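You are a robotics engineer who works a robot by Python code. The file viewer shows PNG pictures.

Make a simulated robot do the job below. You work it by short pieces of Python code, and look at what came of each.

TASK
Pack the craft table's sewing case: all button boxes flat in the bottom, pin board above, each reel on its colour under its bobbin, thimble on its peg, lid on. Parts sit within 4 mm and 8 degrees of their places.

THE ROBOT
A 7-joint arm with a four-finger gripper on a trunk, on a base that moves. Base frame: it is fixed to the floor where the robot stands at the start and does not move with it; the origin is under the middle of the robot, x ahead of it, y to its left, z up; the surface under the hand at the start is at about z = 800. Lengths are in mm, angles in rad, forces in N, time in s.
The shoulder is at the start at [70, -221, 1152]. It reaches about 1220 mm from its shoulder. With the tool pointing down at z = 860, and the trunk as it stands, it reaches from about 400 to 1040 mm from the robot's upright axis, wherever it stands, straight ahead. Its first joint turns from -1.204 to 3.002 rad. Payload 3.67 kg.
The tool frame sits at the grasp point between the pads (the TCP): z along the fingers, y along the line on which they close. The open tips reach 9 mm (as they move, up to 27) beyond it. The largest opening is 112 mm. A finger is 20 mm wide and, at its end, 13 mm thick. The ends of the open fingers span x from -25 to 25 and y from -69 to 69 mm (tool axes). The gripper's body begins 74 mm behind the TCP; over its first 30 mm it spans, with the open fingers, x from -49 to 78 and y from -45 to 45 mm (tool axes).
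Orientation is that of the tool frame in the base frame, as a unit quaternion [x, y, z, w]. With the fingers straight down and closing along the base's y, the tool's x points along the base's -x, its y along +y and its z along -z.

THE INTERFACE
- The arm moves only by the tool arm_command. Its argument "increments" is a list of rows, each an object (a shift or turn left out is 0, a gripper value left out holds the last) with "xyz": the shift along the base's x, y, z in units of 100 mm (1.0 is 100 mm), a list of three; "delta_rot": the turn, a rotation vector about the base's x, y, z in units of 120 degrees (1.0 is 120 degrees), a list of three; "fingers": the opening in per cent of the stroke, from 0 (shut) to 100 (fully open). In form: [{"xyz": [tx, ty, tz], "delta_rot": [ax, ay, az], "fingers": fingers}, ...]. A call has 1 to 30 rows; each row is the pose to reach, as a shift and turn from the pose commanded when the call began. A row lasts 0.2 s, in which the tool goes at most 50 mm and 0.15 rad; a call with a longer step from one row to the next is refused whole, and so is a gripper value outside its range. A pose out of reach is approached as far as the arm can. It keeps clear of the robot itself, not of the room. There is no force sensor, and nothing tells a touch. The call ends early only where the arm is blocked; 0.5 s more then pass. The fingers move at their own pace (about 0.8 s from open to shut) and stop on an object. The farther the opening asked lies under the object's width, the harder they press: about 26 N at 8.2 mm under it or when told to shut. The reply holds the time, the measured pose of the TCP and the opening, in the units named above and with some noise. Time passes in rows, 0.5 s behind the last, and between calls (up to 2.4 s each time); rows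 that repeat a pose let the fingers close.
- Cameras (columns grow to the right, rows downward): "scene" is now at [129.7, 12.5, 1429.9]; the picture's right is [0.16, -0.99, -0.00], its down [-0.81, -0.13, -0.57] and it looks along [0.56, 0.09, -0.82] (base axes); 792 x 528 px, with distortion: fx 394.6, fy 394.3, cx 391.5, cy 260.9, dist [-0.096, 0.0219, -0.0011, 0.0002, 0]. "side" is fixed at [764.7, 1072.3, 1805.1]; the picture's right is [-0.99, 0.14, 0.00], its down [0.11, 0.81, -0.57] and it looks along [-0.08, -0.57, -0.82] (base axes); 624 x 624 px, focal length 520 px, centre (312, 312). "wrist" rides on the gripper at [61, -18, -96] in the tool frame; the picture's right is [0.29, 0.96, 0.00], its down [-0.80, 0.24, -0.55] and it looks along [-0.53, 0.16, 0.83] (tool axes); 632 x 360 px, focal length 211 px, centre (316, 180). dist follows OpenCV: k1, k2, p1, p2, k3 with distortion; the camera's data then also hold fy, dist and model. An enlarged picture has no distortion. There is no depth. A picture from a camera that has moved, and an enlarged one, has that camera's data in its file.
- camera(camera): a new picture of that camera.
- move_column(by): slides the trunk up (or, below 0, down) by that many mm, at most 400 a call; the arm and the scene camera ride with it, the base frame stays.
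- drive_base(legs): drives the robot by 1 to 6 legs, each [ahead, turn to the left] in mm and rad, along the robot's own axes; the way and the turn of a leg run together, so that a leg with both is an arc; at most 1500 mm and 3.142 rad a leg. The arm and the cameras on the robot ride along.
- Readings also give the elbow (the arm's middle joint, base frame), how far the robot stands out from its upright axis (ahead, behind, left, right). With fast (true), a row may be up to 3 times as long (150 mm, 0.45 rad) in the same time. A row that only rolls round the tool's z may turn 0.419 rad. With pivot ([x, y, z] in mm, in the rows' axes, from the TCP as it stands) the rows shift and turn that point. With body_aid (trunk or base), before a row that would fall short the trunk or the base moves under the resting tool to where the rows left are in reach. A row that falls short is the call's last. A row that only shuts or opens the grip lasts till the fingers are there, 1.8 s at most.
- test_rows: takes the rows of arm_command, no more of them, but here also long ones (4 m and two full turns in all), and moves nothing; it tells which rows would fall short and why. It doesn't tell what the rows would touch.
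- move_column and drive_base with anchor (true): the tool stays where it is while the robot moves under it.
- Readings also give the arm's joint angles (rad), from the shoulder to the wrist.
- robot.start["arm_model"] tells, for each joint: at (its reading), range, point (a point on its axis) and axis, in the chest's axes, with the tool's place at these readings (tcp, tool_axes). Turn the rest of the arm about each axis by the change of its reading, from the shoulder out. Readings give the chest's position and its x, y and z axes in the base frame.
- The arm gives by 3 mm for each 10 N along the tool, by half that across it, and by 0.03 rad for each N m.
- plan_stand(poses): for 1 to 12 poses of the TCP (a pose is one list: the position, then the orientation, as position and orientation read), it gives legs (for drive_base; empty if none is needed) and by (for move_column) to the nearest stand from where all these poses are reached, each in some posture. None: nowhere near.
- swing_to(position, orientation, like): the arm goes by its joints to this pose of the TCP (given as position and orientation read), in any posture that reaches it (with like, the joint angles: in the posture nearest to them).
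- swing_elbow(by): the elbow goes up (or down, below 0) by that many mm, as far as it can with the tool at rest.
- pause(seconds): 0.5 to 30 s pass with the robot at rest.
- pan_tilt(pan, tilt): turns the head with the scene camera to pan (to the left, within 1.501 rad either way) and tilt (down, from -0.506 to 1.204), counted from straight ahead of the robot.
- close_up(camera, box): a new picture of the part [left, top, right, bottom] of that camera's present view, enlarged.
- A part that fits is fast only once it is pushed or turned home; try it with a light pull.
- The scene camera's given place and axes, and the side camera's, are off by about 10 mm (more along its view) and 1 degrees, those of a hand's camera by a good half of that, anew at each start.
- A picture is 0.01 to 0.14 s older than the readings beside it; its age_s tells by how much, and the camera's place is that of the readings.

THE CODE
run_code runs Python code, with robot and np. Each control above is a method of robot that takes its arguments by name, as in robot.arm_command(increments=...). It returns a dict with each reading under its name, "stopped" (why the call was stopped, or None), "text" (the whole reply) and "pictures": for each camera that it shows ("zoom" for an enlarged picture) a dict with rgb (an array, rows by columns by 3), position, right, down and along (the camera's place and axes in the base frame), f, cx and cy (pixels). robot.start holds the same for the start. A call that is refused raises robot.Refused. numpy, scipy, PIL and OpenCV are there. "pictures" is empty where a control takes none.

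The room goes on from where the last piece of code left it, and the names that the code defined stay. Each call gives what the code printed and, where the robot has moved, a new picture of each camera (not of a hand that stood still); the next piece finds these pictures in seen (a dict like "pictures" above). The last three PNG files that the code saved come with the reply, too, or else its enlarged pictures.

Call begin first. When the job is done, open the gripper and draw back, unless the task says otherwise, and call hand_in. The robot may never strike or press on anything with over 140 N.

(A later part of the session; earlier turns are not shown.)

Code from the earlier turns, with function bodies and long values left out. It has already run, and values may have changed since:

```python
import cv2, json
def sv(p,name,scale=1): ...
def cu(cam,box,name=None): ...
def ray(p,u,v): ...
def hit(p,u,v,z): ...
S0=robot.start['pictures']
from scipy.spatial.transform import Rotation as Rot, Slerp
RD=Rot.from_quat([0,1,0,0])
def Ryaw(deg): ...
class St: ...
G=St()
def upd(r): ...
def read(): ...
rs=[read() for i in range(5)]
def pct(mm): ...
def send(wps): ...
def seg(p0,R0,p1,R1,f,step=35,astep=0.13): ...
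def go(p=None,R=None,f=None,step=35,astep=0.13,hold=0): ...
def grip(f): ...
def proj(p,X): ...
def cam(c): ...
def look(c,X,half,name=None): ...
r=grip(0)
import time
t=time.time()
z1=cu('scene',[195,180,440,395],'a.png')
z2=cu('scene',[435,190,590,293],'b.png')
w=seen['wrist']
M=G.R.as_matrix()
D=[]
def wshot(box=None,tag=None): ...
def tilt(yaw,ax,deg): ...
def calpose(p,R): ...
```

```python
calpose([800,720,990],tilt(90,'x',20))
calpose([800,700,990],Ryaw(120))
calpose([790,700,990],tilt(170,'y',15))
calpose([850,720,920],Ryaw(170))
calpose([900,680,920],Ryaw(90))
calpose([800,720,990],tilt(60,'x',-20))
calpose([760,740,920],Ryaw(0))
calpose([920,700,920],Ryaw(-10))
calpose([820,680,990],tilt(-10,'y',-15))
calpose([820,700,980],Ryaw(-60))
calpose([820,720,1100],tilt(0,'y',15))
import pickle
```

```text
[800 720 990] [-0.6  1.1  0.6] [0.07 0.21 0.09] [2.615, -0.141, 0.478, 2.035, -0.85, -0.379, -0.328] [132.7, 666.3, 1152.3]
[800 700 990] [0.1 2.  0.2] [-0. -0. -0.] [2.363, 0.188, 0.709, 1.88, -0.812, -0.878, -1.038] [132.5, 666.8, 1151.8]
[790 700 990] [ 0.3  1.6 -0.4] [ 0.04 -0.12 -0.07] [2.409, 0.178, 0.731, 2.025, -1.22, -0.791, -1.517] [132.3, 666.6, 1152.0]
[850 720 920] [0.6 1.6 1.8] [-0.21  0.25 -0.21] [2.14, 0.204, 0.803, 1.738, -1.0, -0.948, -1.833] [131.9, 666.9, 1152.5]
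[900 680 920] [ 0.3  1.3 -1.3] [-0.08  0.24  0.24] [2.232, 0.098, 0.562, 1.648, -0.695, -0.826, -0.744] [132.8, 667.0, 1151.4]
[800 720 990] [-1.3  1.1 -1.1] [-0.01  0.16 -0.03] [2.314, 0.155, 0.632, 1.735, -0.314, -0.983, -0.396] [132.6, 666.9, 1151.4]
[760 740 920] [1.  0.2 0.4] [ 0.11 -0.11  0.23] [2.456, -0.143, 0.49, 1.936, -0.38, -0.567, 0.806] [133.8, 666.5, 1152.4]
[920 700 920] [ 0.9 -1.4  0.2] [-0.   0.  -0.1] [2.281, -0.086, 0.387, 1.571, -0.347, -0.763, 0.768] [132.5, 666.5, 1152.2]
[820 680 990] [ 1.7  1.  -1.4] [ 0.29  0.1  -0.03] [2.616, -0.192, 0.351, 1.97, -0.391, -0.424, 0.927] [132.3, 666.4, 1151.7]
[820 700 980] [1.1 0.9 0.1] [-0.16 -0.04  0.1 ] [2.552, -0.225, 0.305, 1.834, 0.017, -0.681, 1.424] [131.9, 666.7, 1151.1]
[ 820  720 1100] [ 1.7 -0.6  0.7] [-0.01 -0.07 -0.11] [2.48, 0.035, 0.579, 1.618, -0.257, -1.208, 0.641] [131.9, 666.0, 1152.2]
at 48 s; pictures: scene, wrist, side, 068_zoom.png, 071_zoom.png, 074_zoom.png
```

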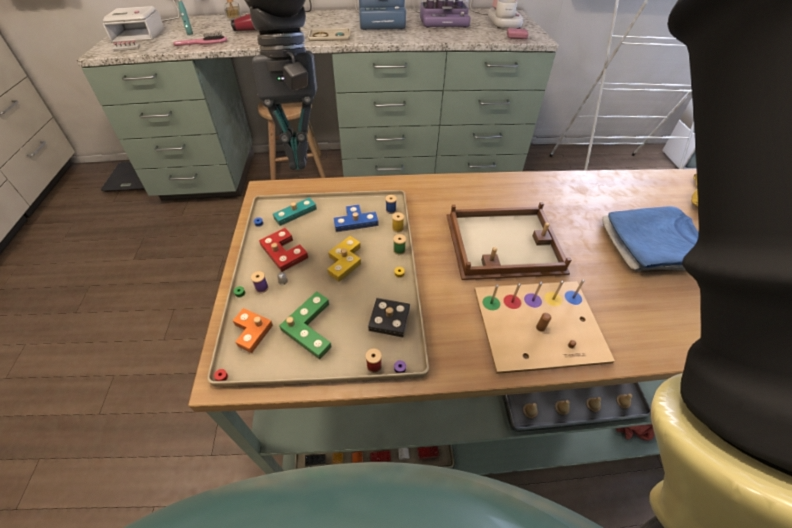

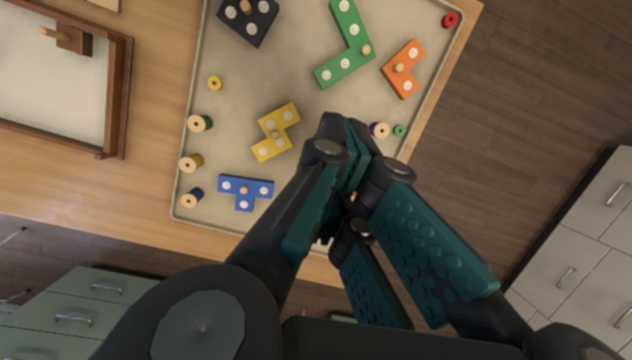

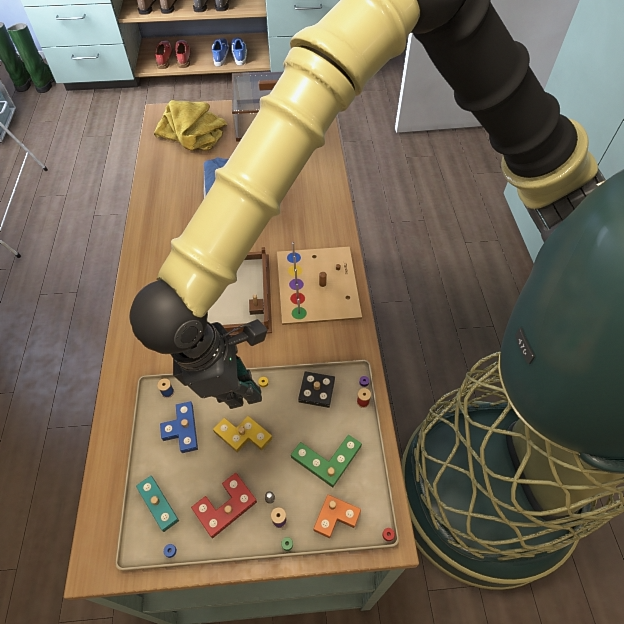

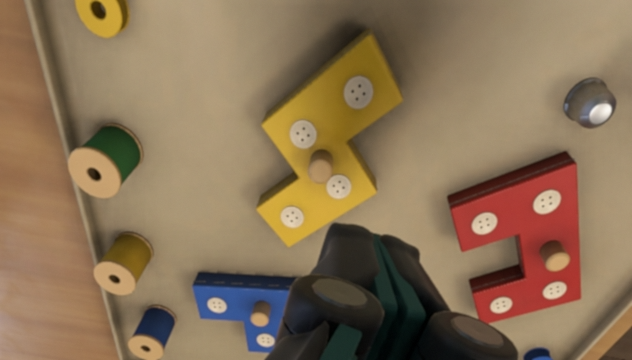

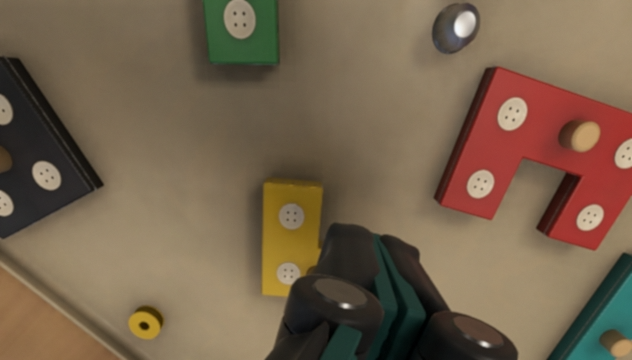

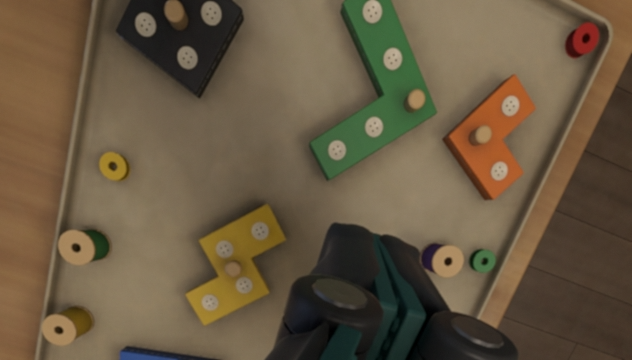

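```python
from scipy.optimize import least_squares
from scipy import ndimage as ndi
B0={'te1':(316,84),'te2':(377,58),'bl1':(459,100),'bl2':(488,73),'bl3':(528,90),'re1':(285,147),'re2':(318,131),'re3':(354,172),'re4':(320,189),
'ye1':(480,152),'ye2':(454,172),'ye3':(480,190),'ye4':(452,212),'or1':(225,329),'or2':(233,380),'gr1':(401,288),'gr2':(371,315),'gr3':(371,368),'gr4':(403,391),
'bk1':(557,300),'bk2':(599,307),'bk3':(590,343),'bk4':(547,335)}
BP={k:hit(z1,*v,822) for k,v in B0.items()}
CAL={'wrist':np.zeros(6),'scene':np.zeros(6),'side':np.zeros(6)}
def cc(p,c=None):
    c=CAL[p['cam']] if c is None else c
    M=np.stack([p['right'],p['down'],p['along']],1)
    U,_,Vt=np.linalg.svd(M); M=U@Vt
    q=dict(p); q['position']=np.array(p['position'])+M@c[:3]
    M=M@Rot.from_rotvec(c[3:6]).as_matrix()
    q['right'],q['down'],q['along']=M.T
    return q
def rect(q,c,half,res=0.25,z=None,ang=0):
    # top view: image x = -Y (right), image y = -X (down)
    n=int(2*half/res); g=(np.arange(n)-(n-1)/2)*res
    A,B=np.meshgrid(g,g)
    ca,sa=np.cos(np.radians(ang)),np.sin(np.radians(ang))
    X=np.stack([c[0]-B*ca+A*sa,c[1]-A*ca-B*sa,np.full_like(A,c[2] if z is None else z)],-1).reshape(-1,3)
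    uv=proj(q,X).reshape(n,n,2).astype(np.float32)-PIX
    return cv2.remap(q['rgb'],uv[...,0],uv[...,1],cv2.INTER_CUBIC,borderValue=(0,0,0))
PIX=np.float32(0.5)
def samp(q,X,img=None):
    sh=X.shape[:-1]; uv=proj(q,X.reshape(-1,3))-PIX
    img=q['rgb'] if img is None else img
    out=np.stack([ndi.map_coordinates(img[...,k].astype(np.float32),[uv[:,1],uv[:,0]],order=1,cval=np.nan) for k in range(3)],-1)
    return out.reshape(*sh,3)
def blobs(q):
    im=q['rgb'].astype(np.float32); mx=im.max(2); mn=im.min(2)
    return im
def findbutton(q,X,search=10):
    res=0.25; im=rect(q,X,search+12,res).astype(np.float32)
    b=im.min(2)/ (im.max(2)+20)*np.sqrt(im.mean(2))
    n=int(11/res); g=np.arange(-n,n+1)*res; rr=np.hypot(*np.meshgrid(g,g))
    k=((rr<7)&(rr>3.5))/((rr<7)&(rr>3.5)).sum()-((rr>8.5)&(rr<11))/((rr>8.5)&(rr<11)).sum()
    s=cv2.filter2D(b,-1,k.astype(np.float32))[n:-n,n:-n]
    j,i=np.unravel_index(s.argmax(),s.shape); N=im.shape[0]
    c=np.array([X[0]-(j+n-(N-1)/2)*res,X[1]-(i+n-(N-1)/2)*res,X[2]])
    th=np.linspace(0,2*np.pi,48,endpoint=False); rs=np.arange(4.5,11.5,0.1)
    for it in range(2):
        P=c+np.stack([np.outer(np.cos(th),rs),np.outer(np.sin(th),rs),np.zeros((48,len(rs)))],-1)
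        v=samp(q,P)
        if np.isnan(v).any(): return None
        ci=np.median(v[:,5:12].reshape(-1,3),0); co=np.median(v[:,-12:].reshape(-1,3),0)
        if np.linalg.norm(ci-co)<30 or ci.min()/ci.max()<0.65: return None
        t=(v-co)@(ci-co)/np.sum((ci-co)**2)
        d=-ndi.gaussian_filter1d(t,4,axis=1,order=1); re=rs[d.argmax(1)]
        f=least_squares(lambda x:x[0]*np.cos(th)+x[1]*np.sin(th)+x[2]-re,[0,0,7.5],loss='cauchy',f_scale=0.2)
        c=c+[f.x[0],f.x[1],0]
    good=np.mean(np.abs(f.fun)<0.4)
    if good<0.75 or not 6<f.x[2]<9.5: return None
    return c,f.x[2],good
def detect(D,search):
    obs=[]
    for i,p in enumerate(D):
        q=cc(p); H,W=p['rgb'].shape[:2]
        for k,X in BP.items():
            if (X-q['position'])@q['along']<30: continue
            u,v=proj(q,X)[0]
            if not(5<u<W-5 and 5<v<H-5): continue
            r=findbutton(q,X,search)
            if r is not None: obs.append((i,k,proj(q,r[0])[0],r[1]))
    return obs
obs=detect(D,13); print(len(obs),np.median([o[3] for o in obs]))
def ba(D,obs,cams=('wrist',),perview=False):
    keys=sorted(set(o[1] for o in obs)); ki={k:i for i,k in enumerate(keys)}
    byv={}
    for o in obs: byv.setdefault(o[0],[]).append(o)
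    nc=6*len(cams)
    x0=np.concatenate([CAL[c] for c in cams]+[BP[k] for k in keys])
    def f(x):
        P=x[nc:].reshape(-1,3); out=[]
        for i,os in byv.items():
            p=D[i]; j=cams.index(p['cam']); q=cc(p,x[6*j:6*j+6])
            X=P[[ki[o[1]] for o in os]]
            dist=(X-q['position'])@q['along']
            out.append(((proj(q,X)-np.array([o[2] for o in os]))*dist[:,None]/q['f']).ravel())
        return np.concatenate(out)
    s=least_squares(f,x0,loss='soft_l1',f_scale=0.5,x_scale=np.concatenate([[1,1,1,.003,.003,.003]]*len(cams)+[np.ones(3*len(keys))]))
    for j,c in enumerate(cams): CAL[c]=s.x[6*j:6*j+6]; print(c,CAL[c][:3],np.degrees(CAL[c][3:]))
    for k in keys: BP[k]=s.x[nc+3*ki[k]:nc+3*ki[k]+3]
    e=s.fun.reshape(-1,2); n=0
    for i,os in byv.items():
        print(i,len(os),e[n:n+len(os)].mean(0),e[n:n+len(os)].std(0)); n+=len(os)
    print('median',np.median(np.linalg.norm(e,axis=1)))
    return s
s=ba(D,obs)
for k in BP: print(k,BP[k])
```

```text
245 7.534158281949595
wrist [-7.36  0.09 10.35] [ 0.42 -0.21  0.23]
0 9 [ 0.44 -1.19] [0.21 0.36]
1 5 [ 0.52 -0.96] [0.21 0.22]
2 11 [3.19 4.87] [ 8.36 10.14]
3 9 [3.86 5.98] [ 9.15 10.95]
4 16 [0.66 0.81] [0.48 0.75]
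5 11 [0.7 1.1] [0.36 0.18]
6 14 [ 0.04 -0.55] [0.75 0.91]
7 11 [-0.34 -0.29] [0.19 0.31]
8 7 [4.25 0.28] [11.05  0.31]
9 6 [5.01 0.22] [11.76  0.31]
10 6 [ 9.27 -5.01] [13.49  8.81]
11 3 [ 18.57 -11.13] [13.73  8.92]
12 4 [ 9.87 -4.92] [13.17  7.92]
13 3 [12.18 -6.36] [14.5   8.67]
14 11 [ 4.59 -0.36] [14.16  2.19]
15 6 [0.04 0.47] [0.23 0.45]
16 16 [ 0.37 -0.71] [2.76 0.3 ]
17 10 [ 0.79 -0.67] [3.39 0.32]
18 10 [-0.08 -0.01] [0.16 0.23]
19 4 [-0.09  0.16] [0.11 0.08]
20 9 [0.27 0.16] [0.35 0.21]
21 6 [0.23 0.12] [0.25 0.21]
22 8 [-0.79  0.91] [0.29 0.58]
23 10 [-0.96  1.04] [0.44 0.54]
24 11 [ 1.06 -2.19] [7.47 3.94]
25 6 [-0.86 -1.04] [0.38 0.59]
26 12 [0.45 0.01] [1.94 0.41]
27 11 [0.63 0.04] [1.97 0.49]
median 0.7680499000550857
te1 [995.28 809.01 822.73]
te2 [1029.84  749.91  821.41]
bl1 [953.31 668.57 823.35]
bl2 [990.8  637.44 822.69]
bl3 [959.05 600.85 824.05]
re1 [909.35 834.1  819.87]
re2 [927.2  804.49 820.29]
re3 [868.04 768.49 821.35]
re4 [850.52 797.24 822.88]
ye1 [879.67 652.95 824.63]
ye2 [857.49 678.22 824.37]
ye3 [832.32 655.54 824.03]
ye4 [809.77 680.95 823.9 ]
or1 [709.08 862.24 823.71]
or2 [661.96 851.67 822.93]
gr1 [732.53 725.82 823.8 ]
gr2 [707.94 749.64 823.29]
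gr3 [660.04 748.86 823.69]
gr4 [707.44 716.21 914.04]
bk1 [705.08 601.26 825.35]
bk2 [700.58 585.77 854.44]
bk3 [673.85 611.99 825.8 ]
bk4 [672.99 612.56 825.19]
at 48 s; pictures: none, as the robot has not moved
```

```python
good=['te1','te2','bl1','bl2','bl3','re1','re2','re3','re4','ye1','ye2','ye3','ye4','or1','or2','gr1','gr2','gr3']
A=np.array([hit(z1,*B0[k],822) for k in good]); Bm=np.array([BP[k] for k in good])
T=np.linalg.lstsq(np.c_[A[:,:2],np.ones(len(A))],Bm[:,:2],rcond=None)[0]
for k in B0:
    BP[k]=np.r_[np.r_[hit(z1,*B0[k],822)[:2],1]@T,823]
for srch in (6,3):
    obs=detect(D,srch); print(len(obs))
    s=ba(D,obs)
for k in BP: print(k,BP[k])
```

```text
266
wrist [-7.55  0.8  10.28] [ 0.52 -0.21  0.23]
0 9 [ 0.49 -1.07] [0.22 0.29]
1 5 [ 0.61 -0.9 ] [0.22 0.2 ]
2 11 [0.13 0.07] [0.22 0.07]
3 9 [0.1  0.13] [0.18 0.11]
4 16 [0.7  0.93] [0.27 0.15]
5 11 [0.64 1.02] [0.23 0.18]
6 14 [-0.24 -0.48] [0.34 0.37]
7 12 [-0.45 -0.48] [0.2  0.31]
8 12 [-0.2  0.1] [0.36 0.16]
9 9 [-0.34  0.09] [0.23 0.14]
10 8 [-0.01  0.83] [0.27 0.11]
11 5 [-0.08  0.78] [0.3  0.08]
12 7 [ 2.51 -0.36] [0.35 0.2 ]
13 5 [ 2.3  -0.21] [0.09 0.15]
14 13 [0.03 0.12] [0.14 0.14]
15 6 [0.03 0.22] [0.1  0.17]
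16 16 [-0.27 -0.81] [0.18 0.28]
17 10 [-0.22 -0.8 ] [0.1  0.22]
18 10 [-0.01 -0.03] [0.2  0.21]
19 4 [-0.02  0.11] [0.12 0.08]
20 9 [0.41 0.16] [0.39 0.14]
21 6 [0.35 0.17] [0.25 0.1 ]
22 7 [-0.78  1.22] [0.25 0.51]
23 10 [-0.9   1.25] [0.4  0.52]
24 12 [-0.55 -0.97] [0.57 0.57]
25 6 [-0.6  -0.98] [0.42 0.52]
26 13 [-0.04  0.05] [0.22 0.21]
27 11 [0.07 0.1 ] [0.11 0.24]
median 0.654962151893804
266
wrist [-7.51  0.78 10.28] [ 0.51 -0.22  0.23]
0 9 [ 0.52 -1.05] [0.23 0.27]
1 5 [ 0.63 -0.9 ] [0.22 0.21]
2 10 [0.11 0.07] [0.21 0.08]
3 9 [0.1  0.13] [0.16 0.11]
4 16 [0.69 0.93] [0.28 0.16]
5 11 [0.63 1.01] [0.23 0.2 ]
6 14 [-0.24 -0.49] [0.35 0.38]
7 12 [-0.45 -0.48] [0.21 0.32]
8 12 [-0.19  0.1 ] [0.37 0.16]
9 9 [-0.34  0.1 ] [0.24 0.13]
10 8 [0.02 0.79] [0.27 0.12]
11 5 [-0.06  0.78] [0.31 0.08]
12 6 [ 2.43 -0.3 ] [0.3  0.17]
13 5 [ 2.31 -0.21] [0.09 0.15]
14 13 [0.05 0.11] [0.15 0.14]
15 6 [0.03 0.21] [0.1  0.17]
16 16 [-0.29 -0.82] [0.19 0.28]
17 10 [-0.25 -0.82] [0.09 0.22]
18 10 [-0.01 -0.04] [0.22 0.19]
19 4 [-0.02  0.13] [0.12 0.08]
20 9 [0.42 0.18] [0.37 0.16]
21 6 [0.35 0.2 ] [0.23 0.13]
22 8 [-0.71  1.08] [0.29 0.61]
23 10 [-0.86  1.26] [0.39 0.55]
24 12 [-0.52 -0.98] [0.56 0.59]
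25 6 [-0.58 -0.98] [0.41 0.52]
26 14 [-0.02  0.01] [0.22 0.24]
27 11 [0.1 0.1] [0.11 0.24]
median 0.6447116448378736
te1 [995.27 808.99 823.27]
te2 [1029.57  749.8   822.64]
bl1 [953.3  668.57 824.04]
bl2 [990.55 637.6  823.8 ]
bl3 [959.41 600.84 824.38]
re1 [909.53 834.23 820.02]
re2 [927.44 804.69 820.32]
re3 [868.26 767.88 822.83]
re4 [850.61 796.97 823.8 ]
ye1 [880.39 652.69 823.96]
ye2 [857.83 678.22 824.33]
ye3 [832.46 655.59 824.41]
ye4 [809.91 680.89 824.44]
or1 [709.35 861.95 824.35]
or2 [662.12 851.66 823.07]
gr1 [732.74 725.78 824.25]
gr2 [708.18 749.58 823.76]
gr3 [660.22 748.79 823.96]
gr4 [636.68 724.54 824.16]
bk1 [704.86 600.77 824.43]
bk2 [693.75 569.05 825.41]
bk3 [661.76 580.4  825.32]
bk4 [672.75 612.28 824.12]
at 48 s; pictures: none, as the robot has not moved
```

```python
CP=[([800,720,1000],Ryaw(0)),([780,700,980],tilt(0,'y',25)),([800,720,1000],Ryaw(60)),([800,720,990],tilt(90,'x',20)),([800,700,990],Ryaw(120)),([790,700,990],tilt(170,'y',15)),([850,720,920],Ryaw(170)),([900,680,920],Ryaw(90)),([800,720,990],tilt(60,'x',-20)),([760,740,920],Ryaw(0)),([920,700,920],Ryaw(-10)),([820,680,990],tilt(-10,'y',-15)),([820,700,980],Ryaw(-60)),([820,720,1100],tilt(0,'y',15))]
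for i in range(0,28,2):
    p=D[i]; M=p['tR'].as_matrix(); Mc=np.stack([p['right'],p['down'],p['along']],1)
    print(i,M.T@(p['position']-p['tp']),np.degrees(Rot.from_matrix(M.T@Mc).as_rotvec()), p['position']-D[i+1]['position'], CP[i//2][1].inv().apply(p['position']-CP[i//2][0]))
MT=np.mean([p['tR'].inv().apply(p['position']-p['tp']) for p in D],0)
MR=Rot.from_matrix([p['tR'].as_matrix().T@np.stack([p['right'],p['down'],p['along']],1) for p in D]).mean()
print(MT,MR.as_matrix())
def withpose(p,tp,tR):
    q=dict(p); q['position']=np.array(tp)+tR.apply(MT); q['right'],q['down'],q['along']=(tR*MR).as_matrix().T; return q
BPs=dict(BP); CALs=dict(CAL)
print('commanded'); s=ba([withpose(p,*CP[i//2]) for i,p in enumerate(D)],obs)
print('reading'); s=ba([withpose(p,p['tp'],p['tR']) for i,p in enumerate(D)],obs)
```

```text
0 [ 58.67 -17.72 -96.92] [-29.01 -21.55  71.04] [0. 0. 0.] [ 59.3 -17.6 -97.7]
2 [ 60.87 -17.69 -96.41] [-28.96 -21.54  71.11] [0. 0. 0.] [ 61.69 -17.7  -96.58]
4 [ 61.05 -18.38 -94.11] [-28.68 -21.57  71.18] [0. 0. 0.] [ 60.69 -18.88 -96.  ]
6 [ 60.17 -18.36 -94.43] [-28.68 -21.45  70.85] [0. 0. 0.] [ 59.2  -18.41 -95.03]
8 [ 62.   -17.79 -95.9 ] [-28.83 -21.45  70.87] [0. 0. 0.] [ 60.32 -18.87 -96.1 ]
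10 [ 61.01 -17.76 -94.96] [-28.83 -21.5   71.16] [0. 0. 0.] [ 60.76 -19.23 -94.7 ]
12 [ 60.08 -20.63 -95.31] [-28.87 -21.45  70.97] [0. 0. 0.] [ 60.82 -22.5  -96.8 ]
14 [ 61.42 -18.33 -97.09] [-28.97 -21.55  70.98] [0. 0. 0.] [ 59.9 -19.3 -95.8]
16 [ 58.63 -19.12 -96.8 ] [-28.91 -21.37  71.14] [0. 0. 0.] [ 58.23 -18.07 -95.22]
18 [ 60.38 -17.57 -95.96] [-28.67 -21.42  71.06] [0. 0. 0.] [ 59.5 -17.8 -96.2]
20 [ 59.86 -18.08 -94.6 ] [-28.89 -21.57  71.08] [0. 0. 0.] [ 58.76 -19.2  -94.8 ]
22 [ 60.82 -17.52 -95.46] [-28.89 -21.5   70.93] [0. 0. 0.] [ 59.52 -16.55 -93.8 ]
24 [ 60.31 -18.24 -97.35] [-28.89 -21.32  71.  ] [0. 0. 0.] [ 60.78 -16.87 -97.3 ]
26 [ 60.46 -17.09 -96.06] [-28.83 -21.37  71.  ] [0. 0. 0.] [ 59.15 -17.6  -97.1 ]
[ 60.41 -18.16 -95.81] [[ 0.29 -0.8  -0.53]
 [ 0.96  0.24  0.16]
 [ 0.   -0.55  0.83]]
commanded
wrist [-7.81 -0.86 11.5 ] [ 0.28 -0.15  0.34]
0 9 [0.25 0.53] [0.26 0.19]
1 5 [0.17 0.62] [0.23 0.07]
2 10 [-0.06 -0.15] [0.33 0.17]
3 9 [ 0.03 -0.1 ] [0.25 0.15]
4 16 [-1.13 -1.42] [0.68 0.39]
5 11 [-1.06 -1.4 ] [0.65 0.36]
6 14 [ 0.45 -0.02] [0.25 0.17]
7 12 [ 0.4 -0. ] [0.26 0.21]
8 12 [-0.52 -0.04] [0.42 0.43]
9 9 [-0.43  0.05] [0.13 0.44]
10 8 [-0.69  0.04] [0.33 0.24]
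11 5 [-0.7   0.21] [0.27 0.16]
12 6 [-0.44  0.43] [0.17 0.26]
13 5 [-0.42  0.49] [0.17 0.26]
14 13 [ 0.9  -0.03] [0.6  0.33]
15 6 [0.4 0.2] [0.33 0.22]
16 16 [ 0.51 -0.33] [0.35 0.37]
17 10 [ 0.4  -0.14] [0.3  0.34]
18 10 [ 0.82 -0.21] [0.64 0.31]
19 4 [0.42 0.04] [0.1  0.05]
20 9 [-1.57  0.45] [0.5  0.35]
21 6 [-1.47  0.51] [0.35 0.31]
22 8 [0.58 0.72] [0.38 0.34]
23 10 [0.85 0.45] [0.65 0.79]
24 12 [ 0.11 -0.28] [0.36 0.36]
25 6 [-0.06 -0.32] [0.19 0.27]
26 14 [-0.03  0.22] [0.33 0.24]
27 11 [-0.03  0.23] [0.31 0.13]
median 0.6244415900811789
reading
wrist [-8.64  0.51 10.98] [0.65 0.18 0.05]
0 9 [0.21 1.46] [0.29 0.25]
1 5 [0.4  1.51] [0.17 0.2 ]
2 10 [-0.01  0.22] [0.17 0.33]
3 9 [0.03 0.23] [0.18 0.32]
4 16 [ 0.22 -0.64] [0.34 0.32]
5 11 [ 0.15 -0.54] [0.4  0.25]
6 14 [-0.55 -0.36] [0.42 0.4 ]
7 12 [-0.48 -0.18] [0.2  0.39]
8 12 [ 0.53 -0.53] [0.21 0.44]
9 9 [ 0.46 -0.51] [0.14 0.43]
10 8 [-0.02  1.65] [0.17 0.31]
11 5 [-0.03  1.59] [0.08 0.24]
12 6 [-0.25  0.08] [0.48 0.22]
13 5 [-0.41  0.13] [0.34 0.2 ]
14 13 [0.44 0.54] [0.67 0.48]
15 6 [0.24 0.37] [0.27 0.3 ]
16 16 [-1.01  0.15] [0.52 0.4 ]
17 10 [-0.7   0.31] [0.37 0.3 ]
18 10 [ 0.05 -1.14] [0.4  0.31]
19 4 [ 0.18 -1.14] [0.12 0.14]
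20 9 [0.42 0.46] [0.46 0.37]
21 6 [0.55 0.49] [0.3  0.29]
22 8 [-0.1   0.72] [0.26 0.28]
23 10 [-0.2   0.87] [0.29 0.34]
24 12 [-0.79 -1.03] [0.2  0.45]
25 6 [-0.62 -0.93] [0.12 0.29]
26 14 [ 0.41 -0.2 ] [0.27 0.23]
27 11 [ 0.49 -0.2 ] [0.29 0.22]
median 0.8329324400682538
at 48 s; pictures: none, as the robot has not moved
```

```python
def fuse(p,cp,cR):
    Mc=Rot.from_matrix(np.stack([p['right'],p['down'],p['along']],1))*MR.inv()
    Rm=Rot.from_quat([cR.as_quat(),p['tR'].as_quat(),Mc.as_quat()]).mean()
    tp=(np.array(cp)+p['tp']+(p['position']-Rm.apply(MT)))/3
    q=withpose(p,tp,Rm); q['fp']=tp; q['fR']=Rm; q['cp']=np.array(cp,float); q['cR']=cR
    return q
D=[fuse(p,*CP[i//2]) for i,p in enumerate(D)]
for i,p in enumerate(D): p['vid']=i//2
G.vid=100
_send=send
def send(w):
    G.vid+=1; return _send(w)
def wshot(box=None,tag=None):
    p=cam('wrist') if box is None else cu('wrist',box)
    p['cam']='wrist'; p['tp']=G.p.copy(); p['tR']=G.R; p['tag']=tag; p['gap']=G.gap; p['vid']=G.vid
    return fuse(p,G.cp,G.cR)
def fshot(c,box=None):
    p=cam(c) if box is None else cu(c,box)
    p['cam']=c; p['vid']=c if c=='side' else 'scene%d'%G.vid
    return p
go([850,400,1100],Ryaw(0))
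go([850,300,1000],tilt(0,'y',15),hold=2)
E=[wshot(),wshot([158,0,474,180])]
sv(E[-1],'a.png')
F=[fshot('side',b) for b in ([130,380,280,530],[260,355,410,505],[130,460,280,610])]
F+=[fshot('scene',b) for b in ([230,185,410,305],[220,275,420,395])]
go([800,300,980],tilt(0,'y',28),hold=2)
E+=[wshot(),wshot([158,0,474,180])]
sv(E[-1],'b.png')
go([700,300,980],Ryaw(0),hold=2)
E+=[wshot(),wshot([158,0,474,180])]
sv(E[-1],'c.png')
```

```text
at 54 s; pictures: scene, wrist, side, a.png, b.png, c.png
```

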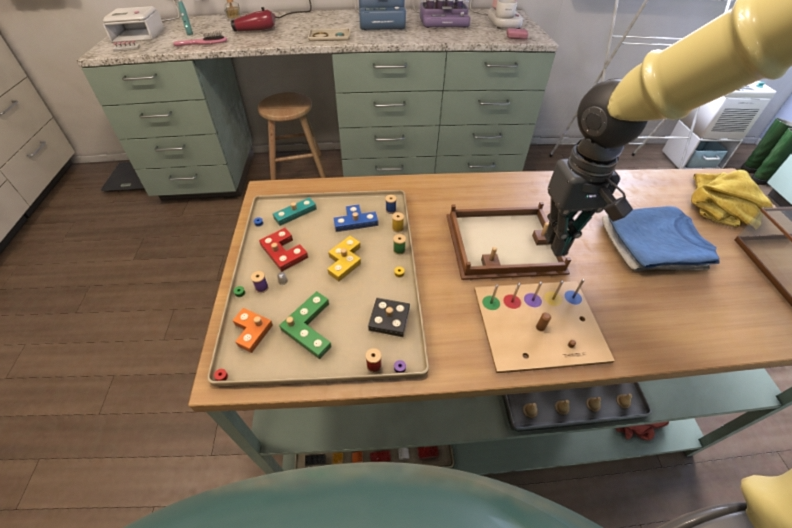

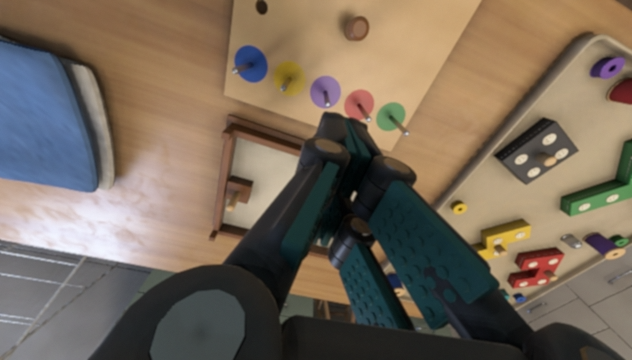

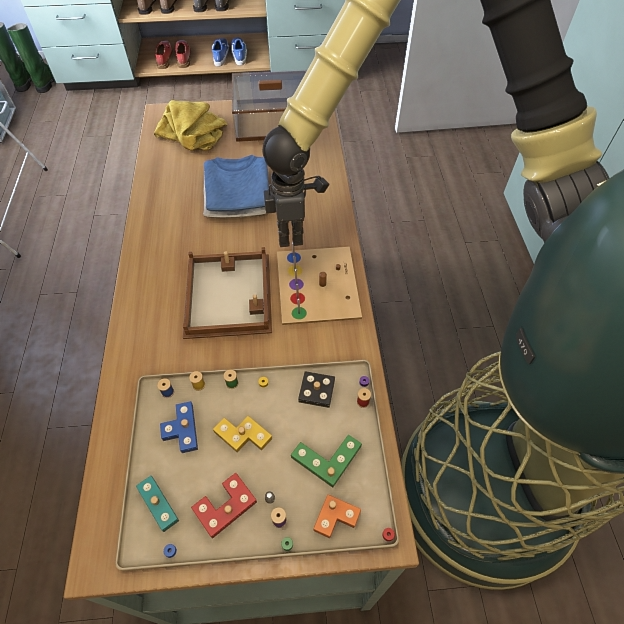

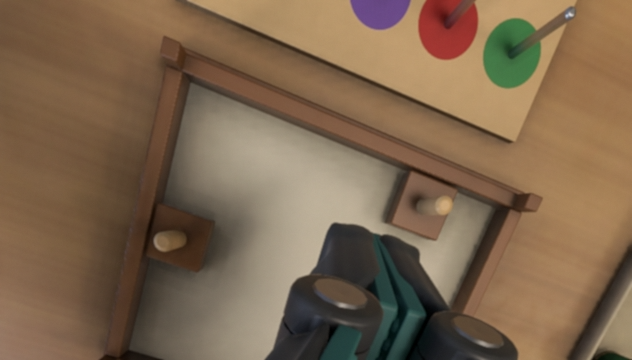

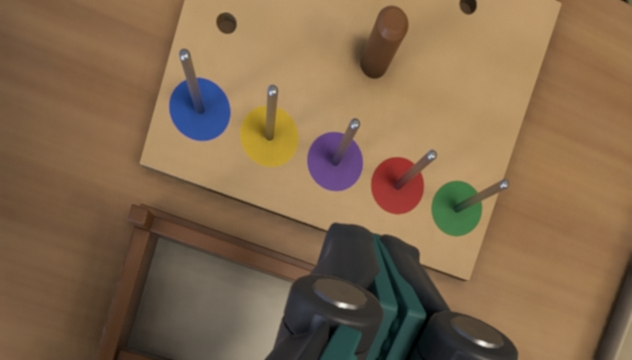

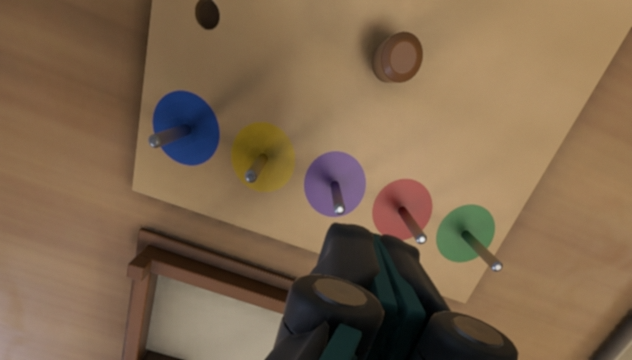

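```python
def two():
    E.extend([wshot(),wshot([158,0,474,180])])
go([920,330,1000],tilt(-17,'y',10),hold=2); two(); sv(E[-1],'a.png')
go([760,370,1000],tilt(73,'y',10),hold=2); two()
go([880,380,1000],tilt(73,'y',10),hold=2); two(); sv(E[-1],'b.png')
go([780,290,1000],tilt(163,'y',10),hold=2); two(); sv(E[-1],'c.png')
go([640,290,1000],tilt(163,'y',0),hold=2); two()
go([720,380,1000],tilt(73,'y',0),hold=2); two()
go([700,330,1000],tilt(0,'y',10),hold=2); two()
go([780,480,1050],tilt(0,'y',10),hold=2); two()
go([760,560,1150],Ryaw(0),hold=2); two()
F+=[fshot('scene',b) for b in ([435,190,590,293],[465,270,625,377],[220,275,420,395],[230,185,410,305])]
F+=[fshot('side',b) for b in ([175,235,285,345],[265,230,375,340])]
```

```text
at 80 s; pictures: scene, wrist, side, a.png, b.png, c.png
```

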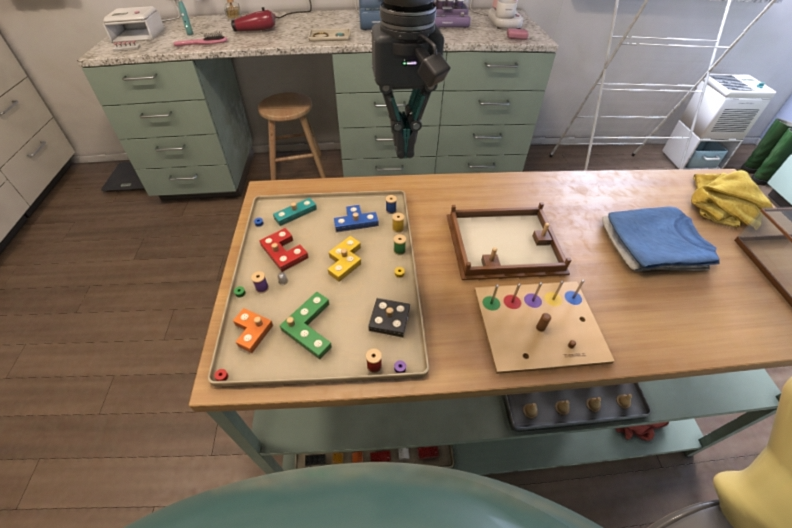

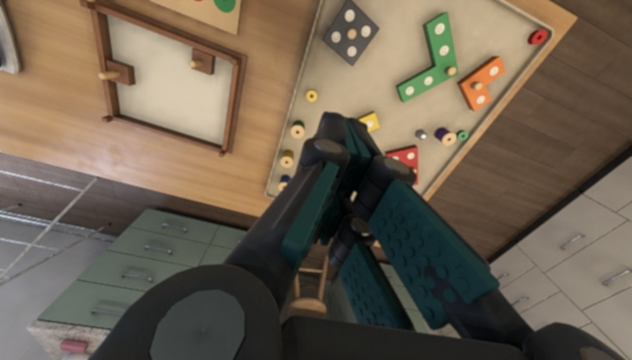

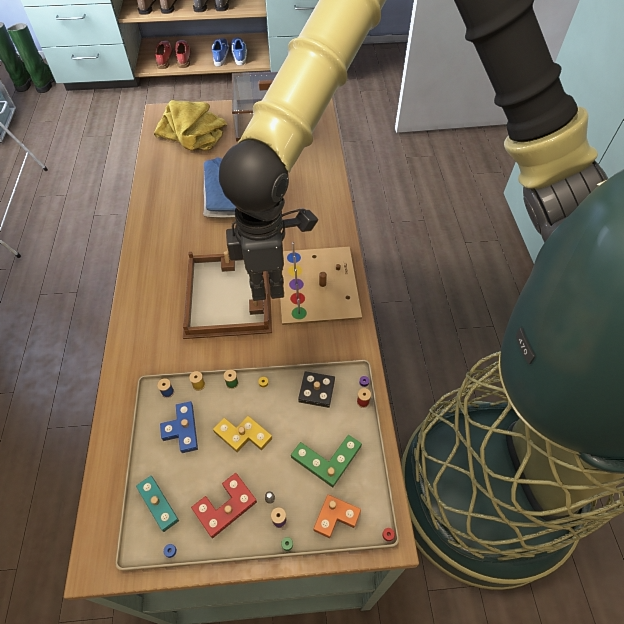

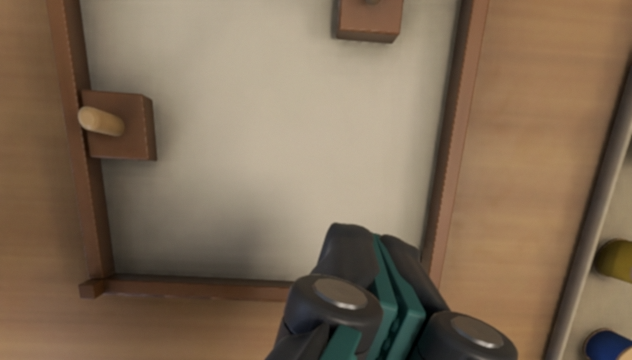

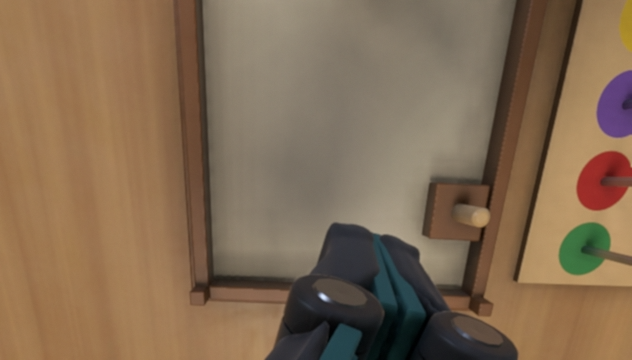

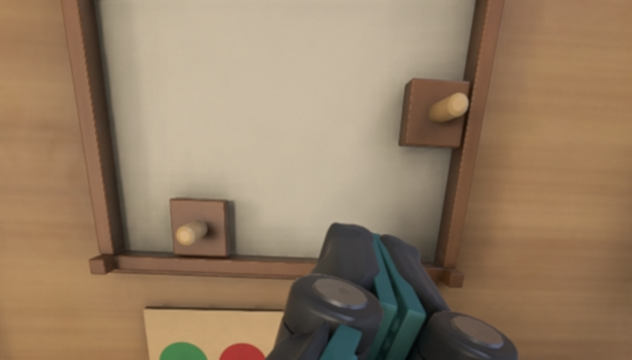

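```python
def findcircle(q,X,r,search=4,band=3.0,mingood=0.7,tol=0.4,n=64):
    X=np.array(X,float)
    th=np.linspace(0,2*np.pi,n,endpoint=False); U=np.stack([np.cos(th),np.sin(th),0*th],1)
    c=X.copy()
    if search>0:
        g=np.arange(-search,search+.01,0.5); OX,OY=np.meshgrid(g,g); O=np.stack([OX,OY,0*OX],-1).reshape(-1,1,3)
        d=np.nan_to_num(samp(q,c+O+U*(r-1))-samp(q,c+O+U*(r+1)))
        sc=np.linalg.norm(np.median(d,1),axis=1)+np.linalg.norm(d.mean(1),axis=1)
        c=c+O[sc.argmax(),0]
    rs=np.arange(max(0.3,r-band),r+band,0.1)
    for it in range(2):
        v=samp(q,c+U[:,None]*rs[None,:,None])
        if np.isnan(v).any(): return None
        ci=np.median(v[:,:10].reshape(-1,3),0); co=np.median(v[:,-10:].reshape(-1,3),0)
        if np.linalg.norm(ci-co)<20: return None
        t=(v-co)@(ci-co)/np.sum((ci-co)**2)
        d=-ndi.gaussian_filter1d(t,4,axis=1,order=1,mode='nearest'); re=rs[d.argmax(1)]
        f=least_squares(lambda x:x[0]*np.cos(th)+x[1]*np.sin(th)+x[2]-re,[0,0,r],loss='cauchy',f_scale=0.2)
        c=c+[f.x[0],f.x[1],0]
    good=np.mean(np.abs(f.fun)<tol)
    if good<mingood or abs(f.x[2]-r)>1.2: return None
    return c,f.x[2],good
def tri(rays):
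    A=np.zeros((3,3)); b=np.zeros(3)
    for o,d in rays:
        P=np.eye(3)-np.outer(d,d); A+=P; b+=P@o
    X=np.linalg.solve(A,b)
    return X,[float(np.round(np.linalg.norm(np.cross(X-o,d)),2)) for o,d in rays]
BP=dict(BPs); CAL.update(CALs)
q=cc(E[3]); q2=cc(E[5])
RAD={}
for k,a,b in [('db',(200,109),(186,128)),('dy',(269,136),(263,157)),('dp',(335,161),(335,184)),('dr',(398,185),(402,209)),('dg',(457,208),(466,233)),('h1',(227,22),(207,13))]:
    print(k,hit(q,*a,806),hit(q2,*b,806)); BP[k]=hit(q2,*b,806); RAD[k]=16 if k[0]=='d' else 6
BP['h2']=hit(q,468,5,806); RAD['h2']=6
print([findcircle(q2,BP[k],RAD[k]) for k in RAD])
# initial poses of the fixed cameras from hand-read button positions
Sb={'te1':(77,357),'te2':(114,420),'bl1':(160,262),'bl2':(122,236),'bl3':(153,196),'or1':(447,434),'or2':(498,413),'gr1':(399,286),'gr4':(500,270),'bk1':(410,162),'bk3':(450,138)}
Sb['te1'],Sb['te2']=(114,420),(77,357)
sz=dict(position=S0['side']['position'],right=S0['side']['right'],down=S0['side']['down'],along=S0['side']['along'],f=1081.6,cx=420.2,cy=-6.2,cam='side')
z1['cam']='scene'
for p,dd in ((sz,Sb),(z1,B0)):
    f=least_squares(lambda c:np.r_[(proj(cc(p,c),[BP[k] for k in dd])-np.array(list(dd.values()))).ravel(),c[:3]/10,c[3:]/0.02],np.zeros(6),x_scale=[1,1,1,.001,.001,.001])
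    CAL[p['cam']]=f.x; print(f.x[:3],np.degrees(f.x[3:]),f.fun[:-6].std())
```

```text
db [684.79 213.91 806.  ] [685.73 214.08 806.  ]
dy [687.34 256.98 806.  ] [688.02 257.42 806.  ]
dp [689.43 300.3  806.  ] [690.25 300.71 806.  ]
dr [691.61 343.89 806.  ] [692.39 343.62 806.  ]
dg [694.08 386.93 806.  ] [694.64 387.25 806.  ]
h1 [632.35 217.98 806.  ] [633.84 217.98 806.  ]
[None, None, None, None, None, None, None]
[ 2.09  3.45 -9.4 ] [0.06 0.14 0.28] 0.6089848989842953
[ 6.54 -2.56 -0.19] [ 0.37  0.27 -0.92] 0.5950595847525836
at 80 s; pictures: none, as the robot has not moved
```

```python
def rview(q,c,half,res,name=None,grid=10,ang=0,marks=()):
    im=rect(q,c,half,res,ang=ang).copy(); n=im.shape[0]
    if grid:
        ov=im.copy()
        for k in range(-int(half//grid),int(half//grid)+1):
            t=int(round((n-1)/2+k*grid/res)); col=(255,0,0) if k==0 else (0,255,255)
            cv2.line(ov,(t,0),(t,n),col,1); cv2.line(ov,(0,t),(n,t),col,1)
        im=cv2.addWeighted(im,.75,ov,.25,0)
    if name: sv(im,name)
    return im
rview(cc(F[6]),[640,300,806],120,0.3,'a.png',ang=-3)
rview(cc(F[10]),[640,300,806],120,0.3,'b.png',ang=-3)
print([ (k,findcircle(q2,BP[k],18)) for k in RAD if k[0]=='d'])
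```

```text
[('db', (array([686.46, 214.38, 806.  ]), np.float64(17.892466641938736), np.float64(0.953125))), ('dy', (array([688.76, 257.74, 806.  ]), np.float64(17.882045851020763), np.float64(1.0))), ('dp', (array([691.02, 300.93, 806.  ]), np.float64(17.981783953841283), np.float64(1.0))), ('dr', (array([693.33, 344.14, 806.  ]), np.float64(17.946160309436948), np.float64(0.8125))), ('dg', (array([695.58, 387.32, 806.  ]), np.float64(17.901855411027736), np.float64(0.96875)))]
at 80 s; pictures: a.png, b.png
```

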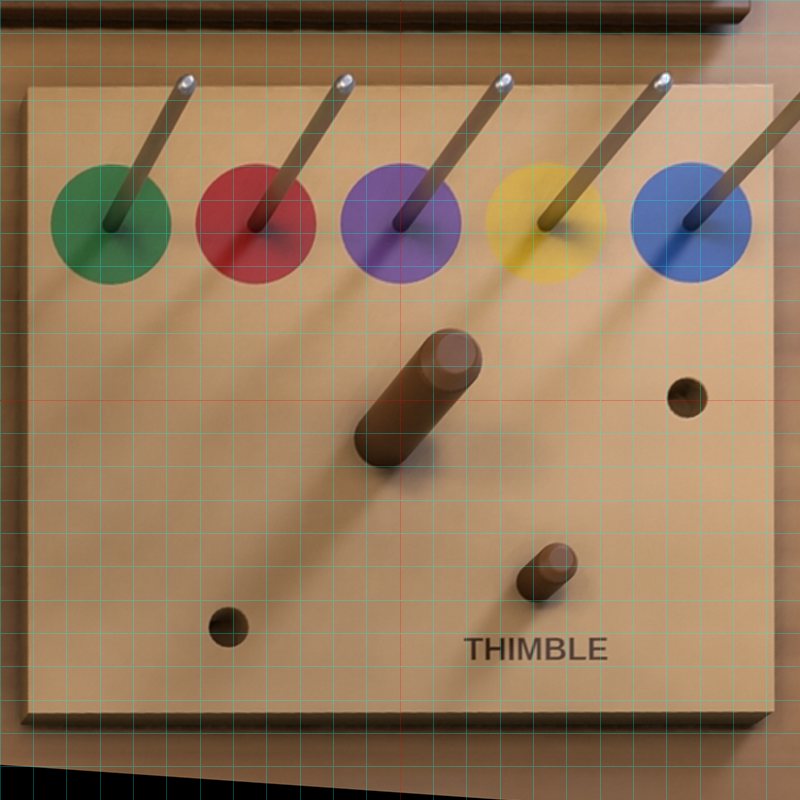

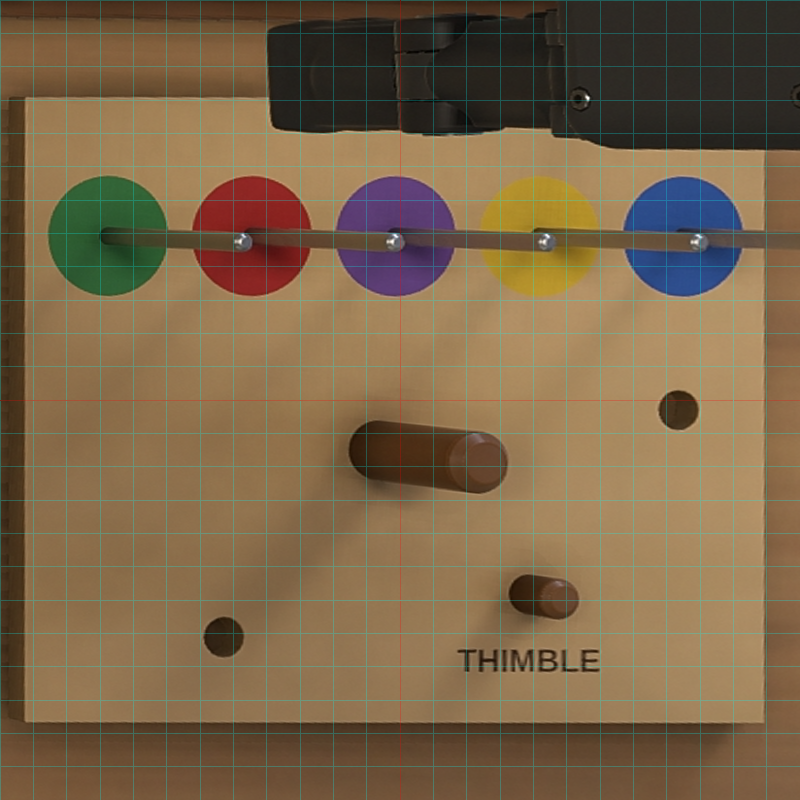

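```python
from scipy.sparse import lil_matrix
for k in RAD:
    if k[0]=='d': RAD[k]=18; BP[k]=findcircle(q2,BP[k],18)[0]
BP['h1']=np.array([635.,219,806]); BP['h2']=np.array([574.,357,806])
VC={}
_cc0=cc
def cc(p,c=None):
    q=_cc0(p,c)
    if c is None and p.get('vid') in VC: q=_cc0(q,VC[p['vid']])
    return q
def detect(D,search):
    obs=[]
    for i,p in enumerate(D):
        q=cc(p); H,W=p['rgb'].shape[:2]
        for k,X in BP.items():
            if (X-q['position'])@q['along']<30: continue
            u,v=proj(q,X)[0]
            if not(5<u<W-5 and 5<v<H-5): continue
            r=findcircle(q,X,RAD[k],search) if k in RAD else findbutton(q,X,search)
            if r is not None: obs.append((i,k,proj(q,r[0])[0],r[1]))
    return obs
def ba2(D,obs,verbose=True):
    keys=sorted(set(o[1] for o in obs)); ki={k:i for i,k in enumerate(keys)}
    byv={}
    for o in obs: byv.setdefault(o[0],[]).append(o)
    cams=['wrist','scene','side']; vids=sorted(set(D[i]['vid'] for i in byv if D[i]['cam']!='side'),key=str); vi={v:i for i,v in enumerate(vids)}
    n1=18; n2=n1+6*len(vids)
    x0=np.concatenate([CAL[c] for c in cams]+[VC.get(v,np.zeros(6)) for v in vids]+[BP[k] for k in keys])
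    sig=np.concatenate([[.45]*3+[.0013]*3 if not isinstance(v,str) else [.7]*3+[.002]*3 for v in vids])
    bt=[ki[k] for k in keys if k not in RAD]; dk=[ki[k] for k in keys if k in RAD]
    def f(x):
        P=x[n2:].reshape(-1,3); out=[]
        for i,os in byv.items():
            p=D[i]; j=cams.index(p['cam']); q=_cc0(p,x[6*j:6*j+6])
            if p['vid'] in vi: q=_cc0(q,x[n1+6*vi[p['vid']]:][:6])
            X=P[[ki[o[1]] for o in os]]
            dist=(X-q['position'])@q['along']
            sg=0.06+0.15*dist[:,None]/q['f']
            out.append(((proj(q,X)-np.array([o[2] for o in os]))*dist[:,None]/q['f']/sg).ravel())
        e=np.concatenate(out); e=np.sign(e)*np.sqrt(4*np.log1p(e*e/4))
        return np.r_[e,x[n1:n2]/sig,(P[bt,2]-P[bt,2].mean())/0.2,(P[dk,2]-P[dk,2].mean())/0.3,x[:18]/np.tile([10,10,10,.02,.02,.02],3)]
    s=least_squares(f,x0,x_scale=np.concatenate([[1,1,1,.003,.003,.003]]*(3+len(vids))+[np.ones(3*len(keys))]),max_nfev=15)
    C=np.linalg.inv(s.jac.T@s.jac); sd=np.sqrt(np.diag(C))
    for j,c in enumerate(cams): CAL[c]=s.x[6*j:6*j+6]; print(c,CAL[c][:3],np.degrees(CAL[c][3:]),'+-',sd[6*j:6*j+3],np.degrees(sd[6*j+3:6*j+6]))
    for v in vids: VC[v]=s.x[n1+6*vi[v]:][:6]
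    for k in keys: BP[k]=s.x[n2+3*ki[k]:n2+3*ki[k]+3]
    print('rms',np.sqrt(np.mean(s.fun[:2*len(obs)]**2)))
    if verbose:
        for v in vids: print(v,sum(D[o[0]]['vid']==v for o in obs),VC[v][:3],np.degrees(VC[v][3:]))
    return s
ALL=D+E+F
t=time.time()
obs=detect(ALL,6); print(len(obs),time.time()-t); s=ba2(ALL,obs,False)
obs=detect(ALL,2); print(len(obs),time.time()-t); s=ba2(ALL,obs)
for k in BP: print(k,BP[k])
```

```text
498 20.07673692703247
wrist [-8.01  0.18 11.16] [ 0.45 -0.02  0.09] +- [0.13 0.32 0.51] [0.03 0.02 0.03]
scene [11.86  1.35  2.64] [ 0.57 -0.11 -0.79] +- [0.71 0.75 0.75] [0.09 0.09 0.09]
side [ 3.87  4.44 -6.14] [0.09 0.   0.17] +- [0.91 0.81 0.72] [0.04 0.05 0.04]
rms 0.23855225892136975
498 69.64751720428467
wrist [-8.01  0.22 11.17] [ 0.46 -0.02  0.09] +- [0.13 0.32 0.51] [0.03 0.02 0.03]
scene [11.81  1.38  2.63] [ 0.57 -0.11 -0.79] +- [0.7  0.74 0.75] [0.09 0.09 0.09]
side [ 3.94  4.54 -6.17] [0.09 0.   0.18] +- [0.91 0.8  0.72] [0.03 0.05 0.04]
rms 0.23573385643752923
0 14 [0.31 0.13 0.21] [-0.05  0.    0.04]
1 19 [-0.19  0.08 -0.32] [-0.02 -0.03  0.02]
10 15 [0.06 0.21 0.23] [-0.02  0.01 -0.01]
102 7 [0.39 0.16 0.28] [-0.02  0.01  0.01]
103 26 [-0.46  0.07  0.02] [ 0.   -0.    0.01]
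104 13 [-0.5  -0.15 -0.47] [ 0.02 -0.03  0.05]
105 6 [ 0.07 -0.35 -0.13] [ 0.02  0.03 -0.09]
106 6 [-0.1  -0.46 -0.21] [ 0.07 -0.   -0.02]
107 5 [ 0.   -0.18 -0.09] [0.04 0.   0.01]
108 4 [ 0.13  0.29 -0.11] [-0.06 -0.04 -0.01]
109 18 [-0.56 -0.08  0.53] [-0.03 -0.07  0.06]
11 18 [0.2  0.62 0.21] [-0.06 -0.    0.02]
110 6 [-0.06  0.27 -0.1 ] [-0.03  0.02 -0.02]
111 15 [0.2  0.12 0.25] [ 0.    0.01 -0.03]
112 17 [ 0.15  0.52 -0.47] [0.02 0.03 0.03]
113 19 [0.35 0.31 0.29] [-0.05  0.02  0.06]
12 19 [-0.31 -0.67  0.45] [ 0.07  0.02 -0.  ]
13 24 [ 0.19 -0.22  0.1 ] [-0.   -0.03  0.05]
2 27 [ 0.25 -0.3  -0.08] [ 0.04 -0.1  -0.01]
3 26 [-0.1  -0.28 -0.25] [ 0.   -0.01 -0.07]
4 21 [-0.16 -0.19 -0.36] [ 0.04  0.04 -0.1 ]
5 14 [-0.28  0.28 -0.11] [-0.03 -0.03  0.04]
6 12 [ 0.5  -0.15  0.45] [-0.01 -0.01  0.05]
7 19 [ 0.15  0.57 -0.06] [-0.05  0.1  -0.09]
8 26 [-0.27 -0.21 -0.2 ] [ 0.06 -0.    0.05]
9 14 [ 0.   -0.36 -0.04] [ 0.04  0.04 -0.03]
scene102 24 [ 0.17 -0.07  0.1 ] [ 0. -0.  0.]
scene113 31 [-0.11  0.08 -0.08] [ 0.01  0.   -0.01]
te1 [993.88 808.64 823.17]
te2 [1027.81  749.77  823.13]
bl1 [953.07 669.26 823.1 ]
bl2 [990.1  638.63 823.08]
bl3 [959.42 601.63 823.13]
re1 [907.61 831.93 823.12]
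re2 [925.4  803.   823.14]
re3 [867.51 767.4  823.14]
re4 [849.73 796.34 823.15]
ye1 [880.17 652.85 823.25]
ye2 [857.53 678.18 823.23]
ye3 [832.19 655.5  823.22]
ye4 [809.54 680.84 823.25]
or1 [708.24 861.5  823.2 ]
or2 [661.46 850.5  823.22]
gr1 [732.13 725.46 823.17]
gr2 [707.69 749.05 823.18]
gr3 [659.66 748.17 823.15]
gr4 [636.08 723.71 823.13]
bk1 [704.74 600.55 823.12]
bk2 [693.51 568.49 823.09]
bk3 [661.46 579.7  823.09]
bk4 [672.68 611.8  823.12]
db [686.25 214.37 807.2 ]
dy [688.39 257.32 807.25]
dp [690.6  300.25 807.21]
dr [692.77 343.16 807.23]
dg [694.94 386.07 807.22]
h1 [634.48 218.02 806.87]
h2 [573.5 357.2 806.8]
at 80 s; pictures: none, as the robot has not moved
```

```python
pickle.dump((CAL,BP,VC),open('cal.pkl','wb'))
go([780,700,1150],Ryaw(0),hold=2)
Fc=[fshot('side',[175,235,285,345]),fshot('scene',[445,195,580,285])]
sv(Fc[0],'a.png',1.6); sv(Fc[1],'b.png',1.6)
```

```text
at 82 s; pictures: scene, wrist, side, a.png, b.png
```

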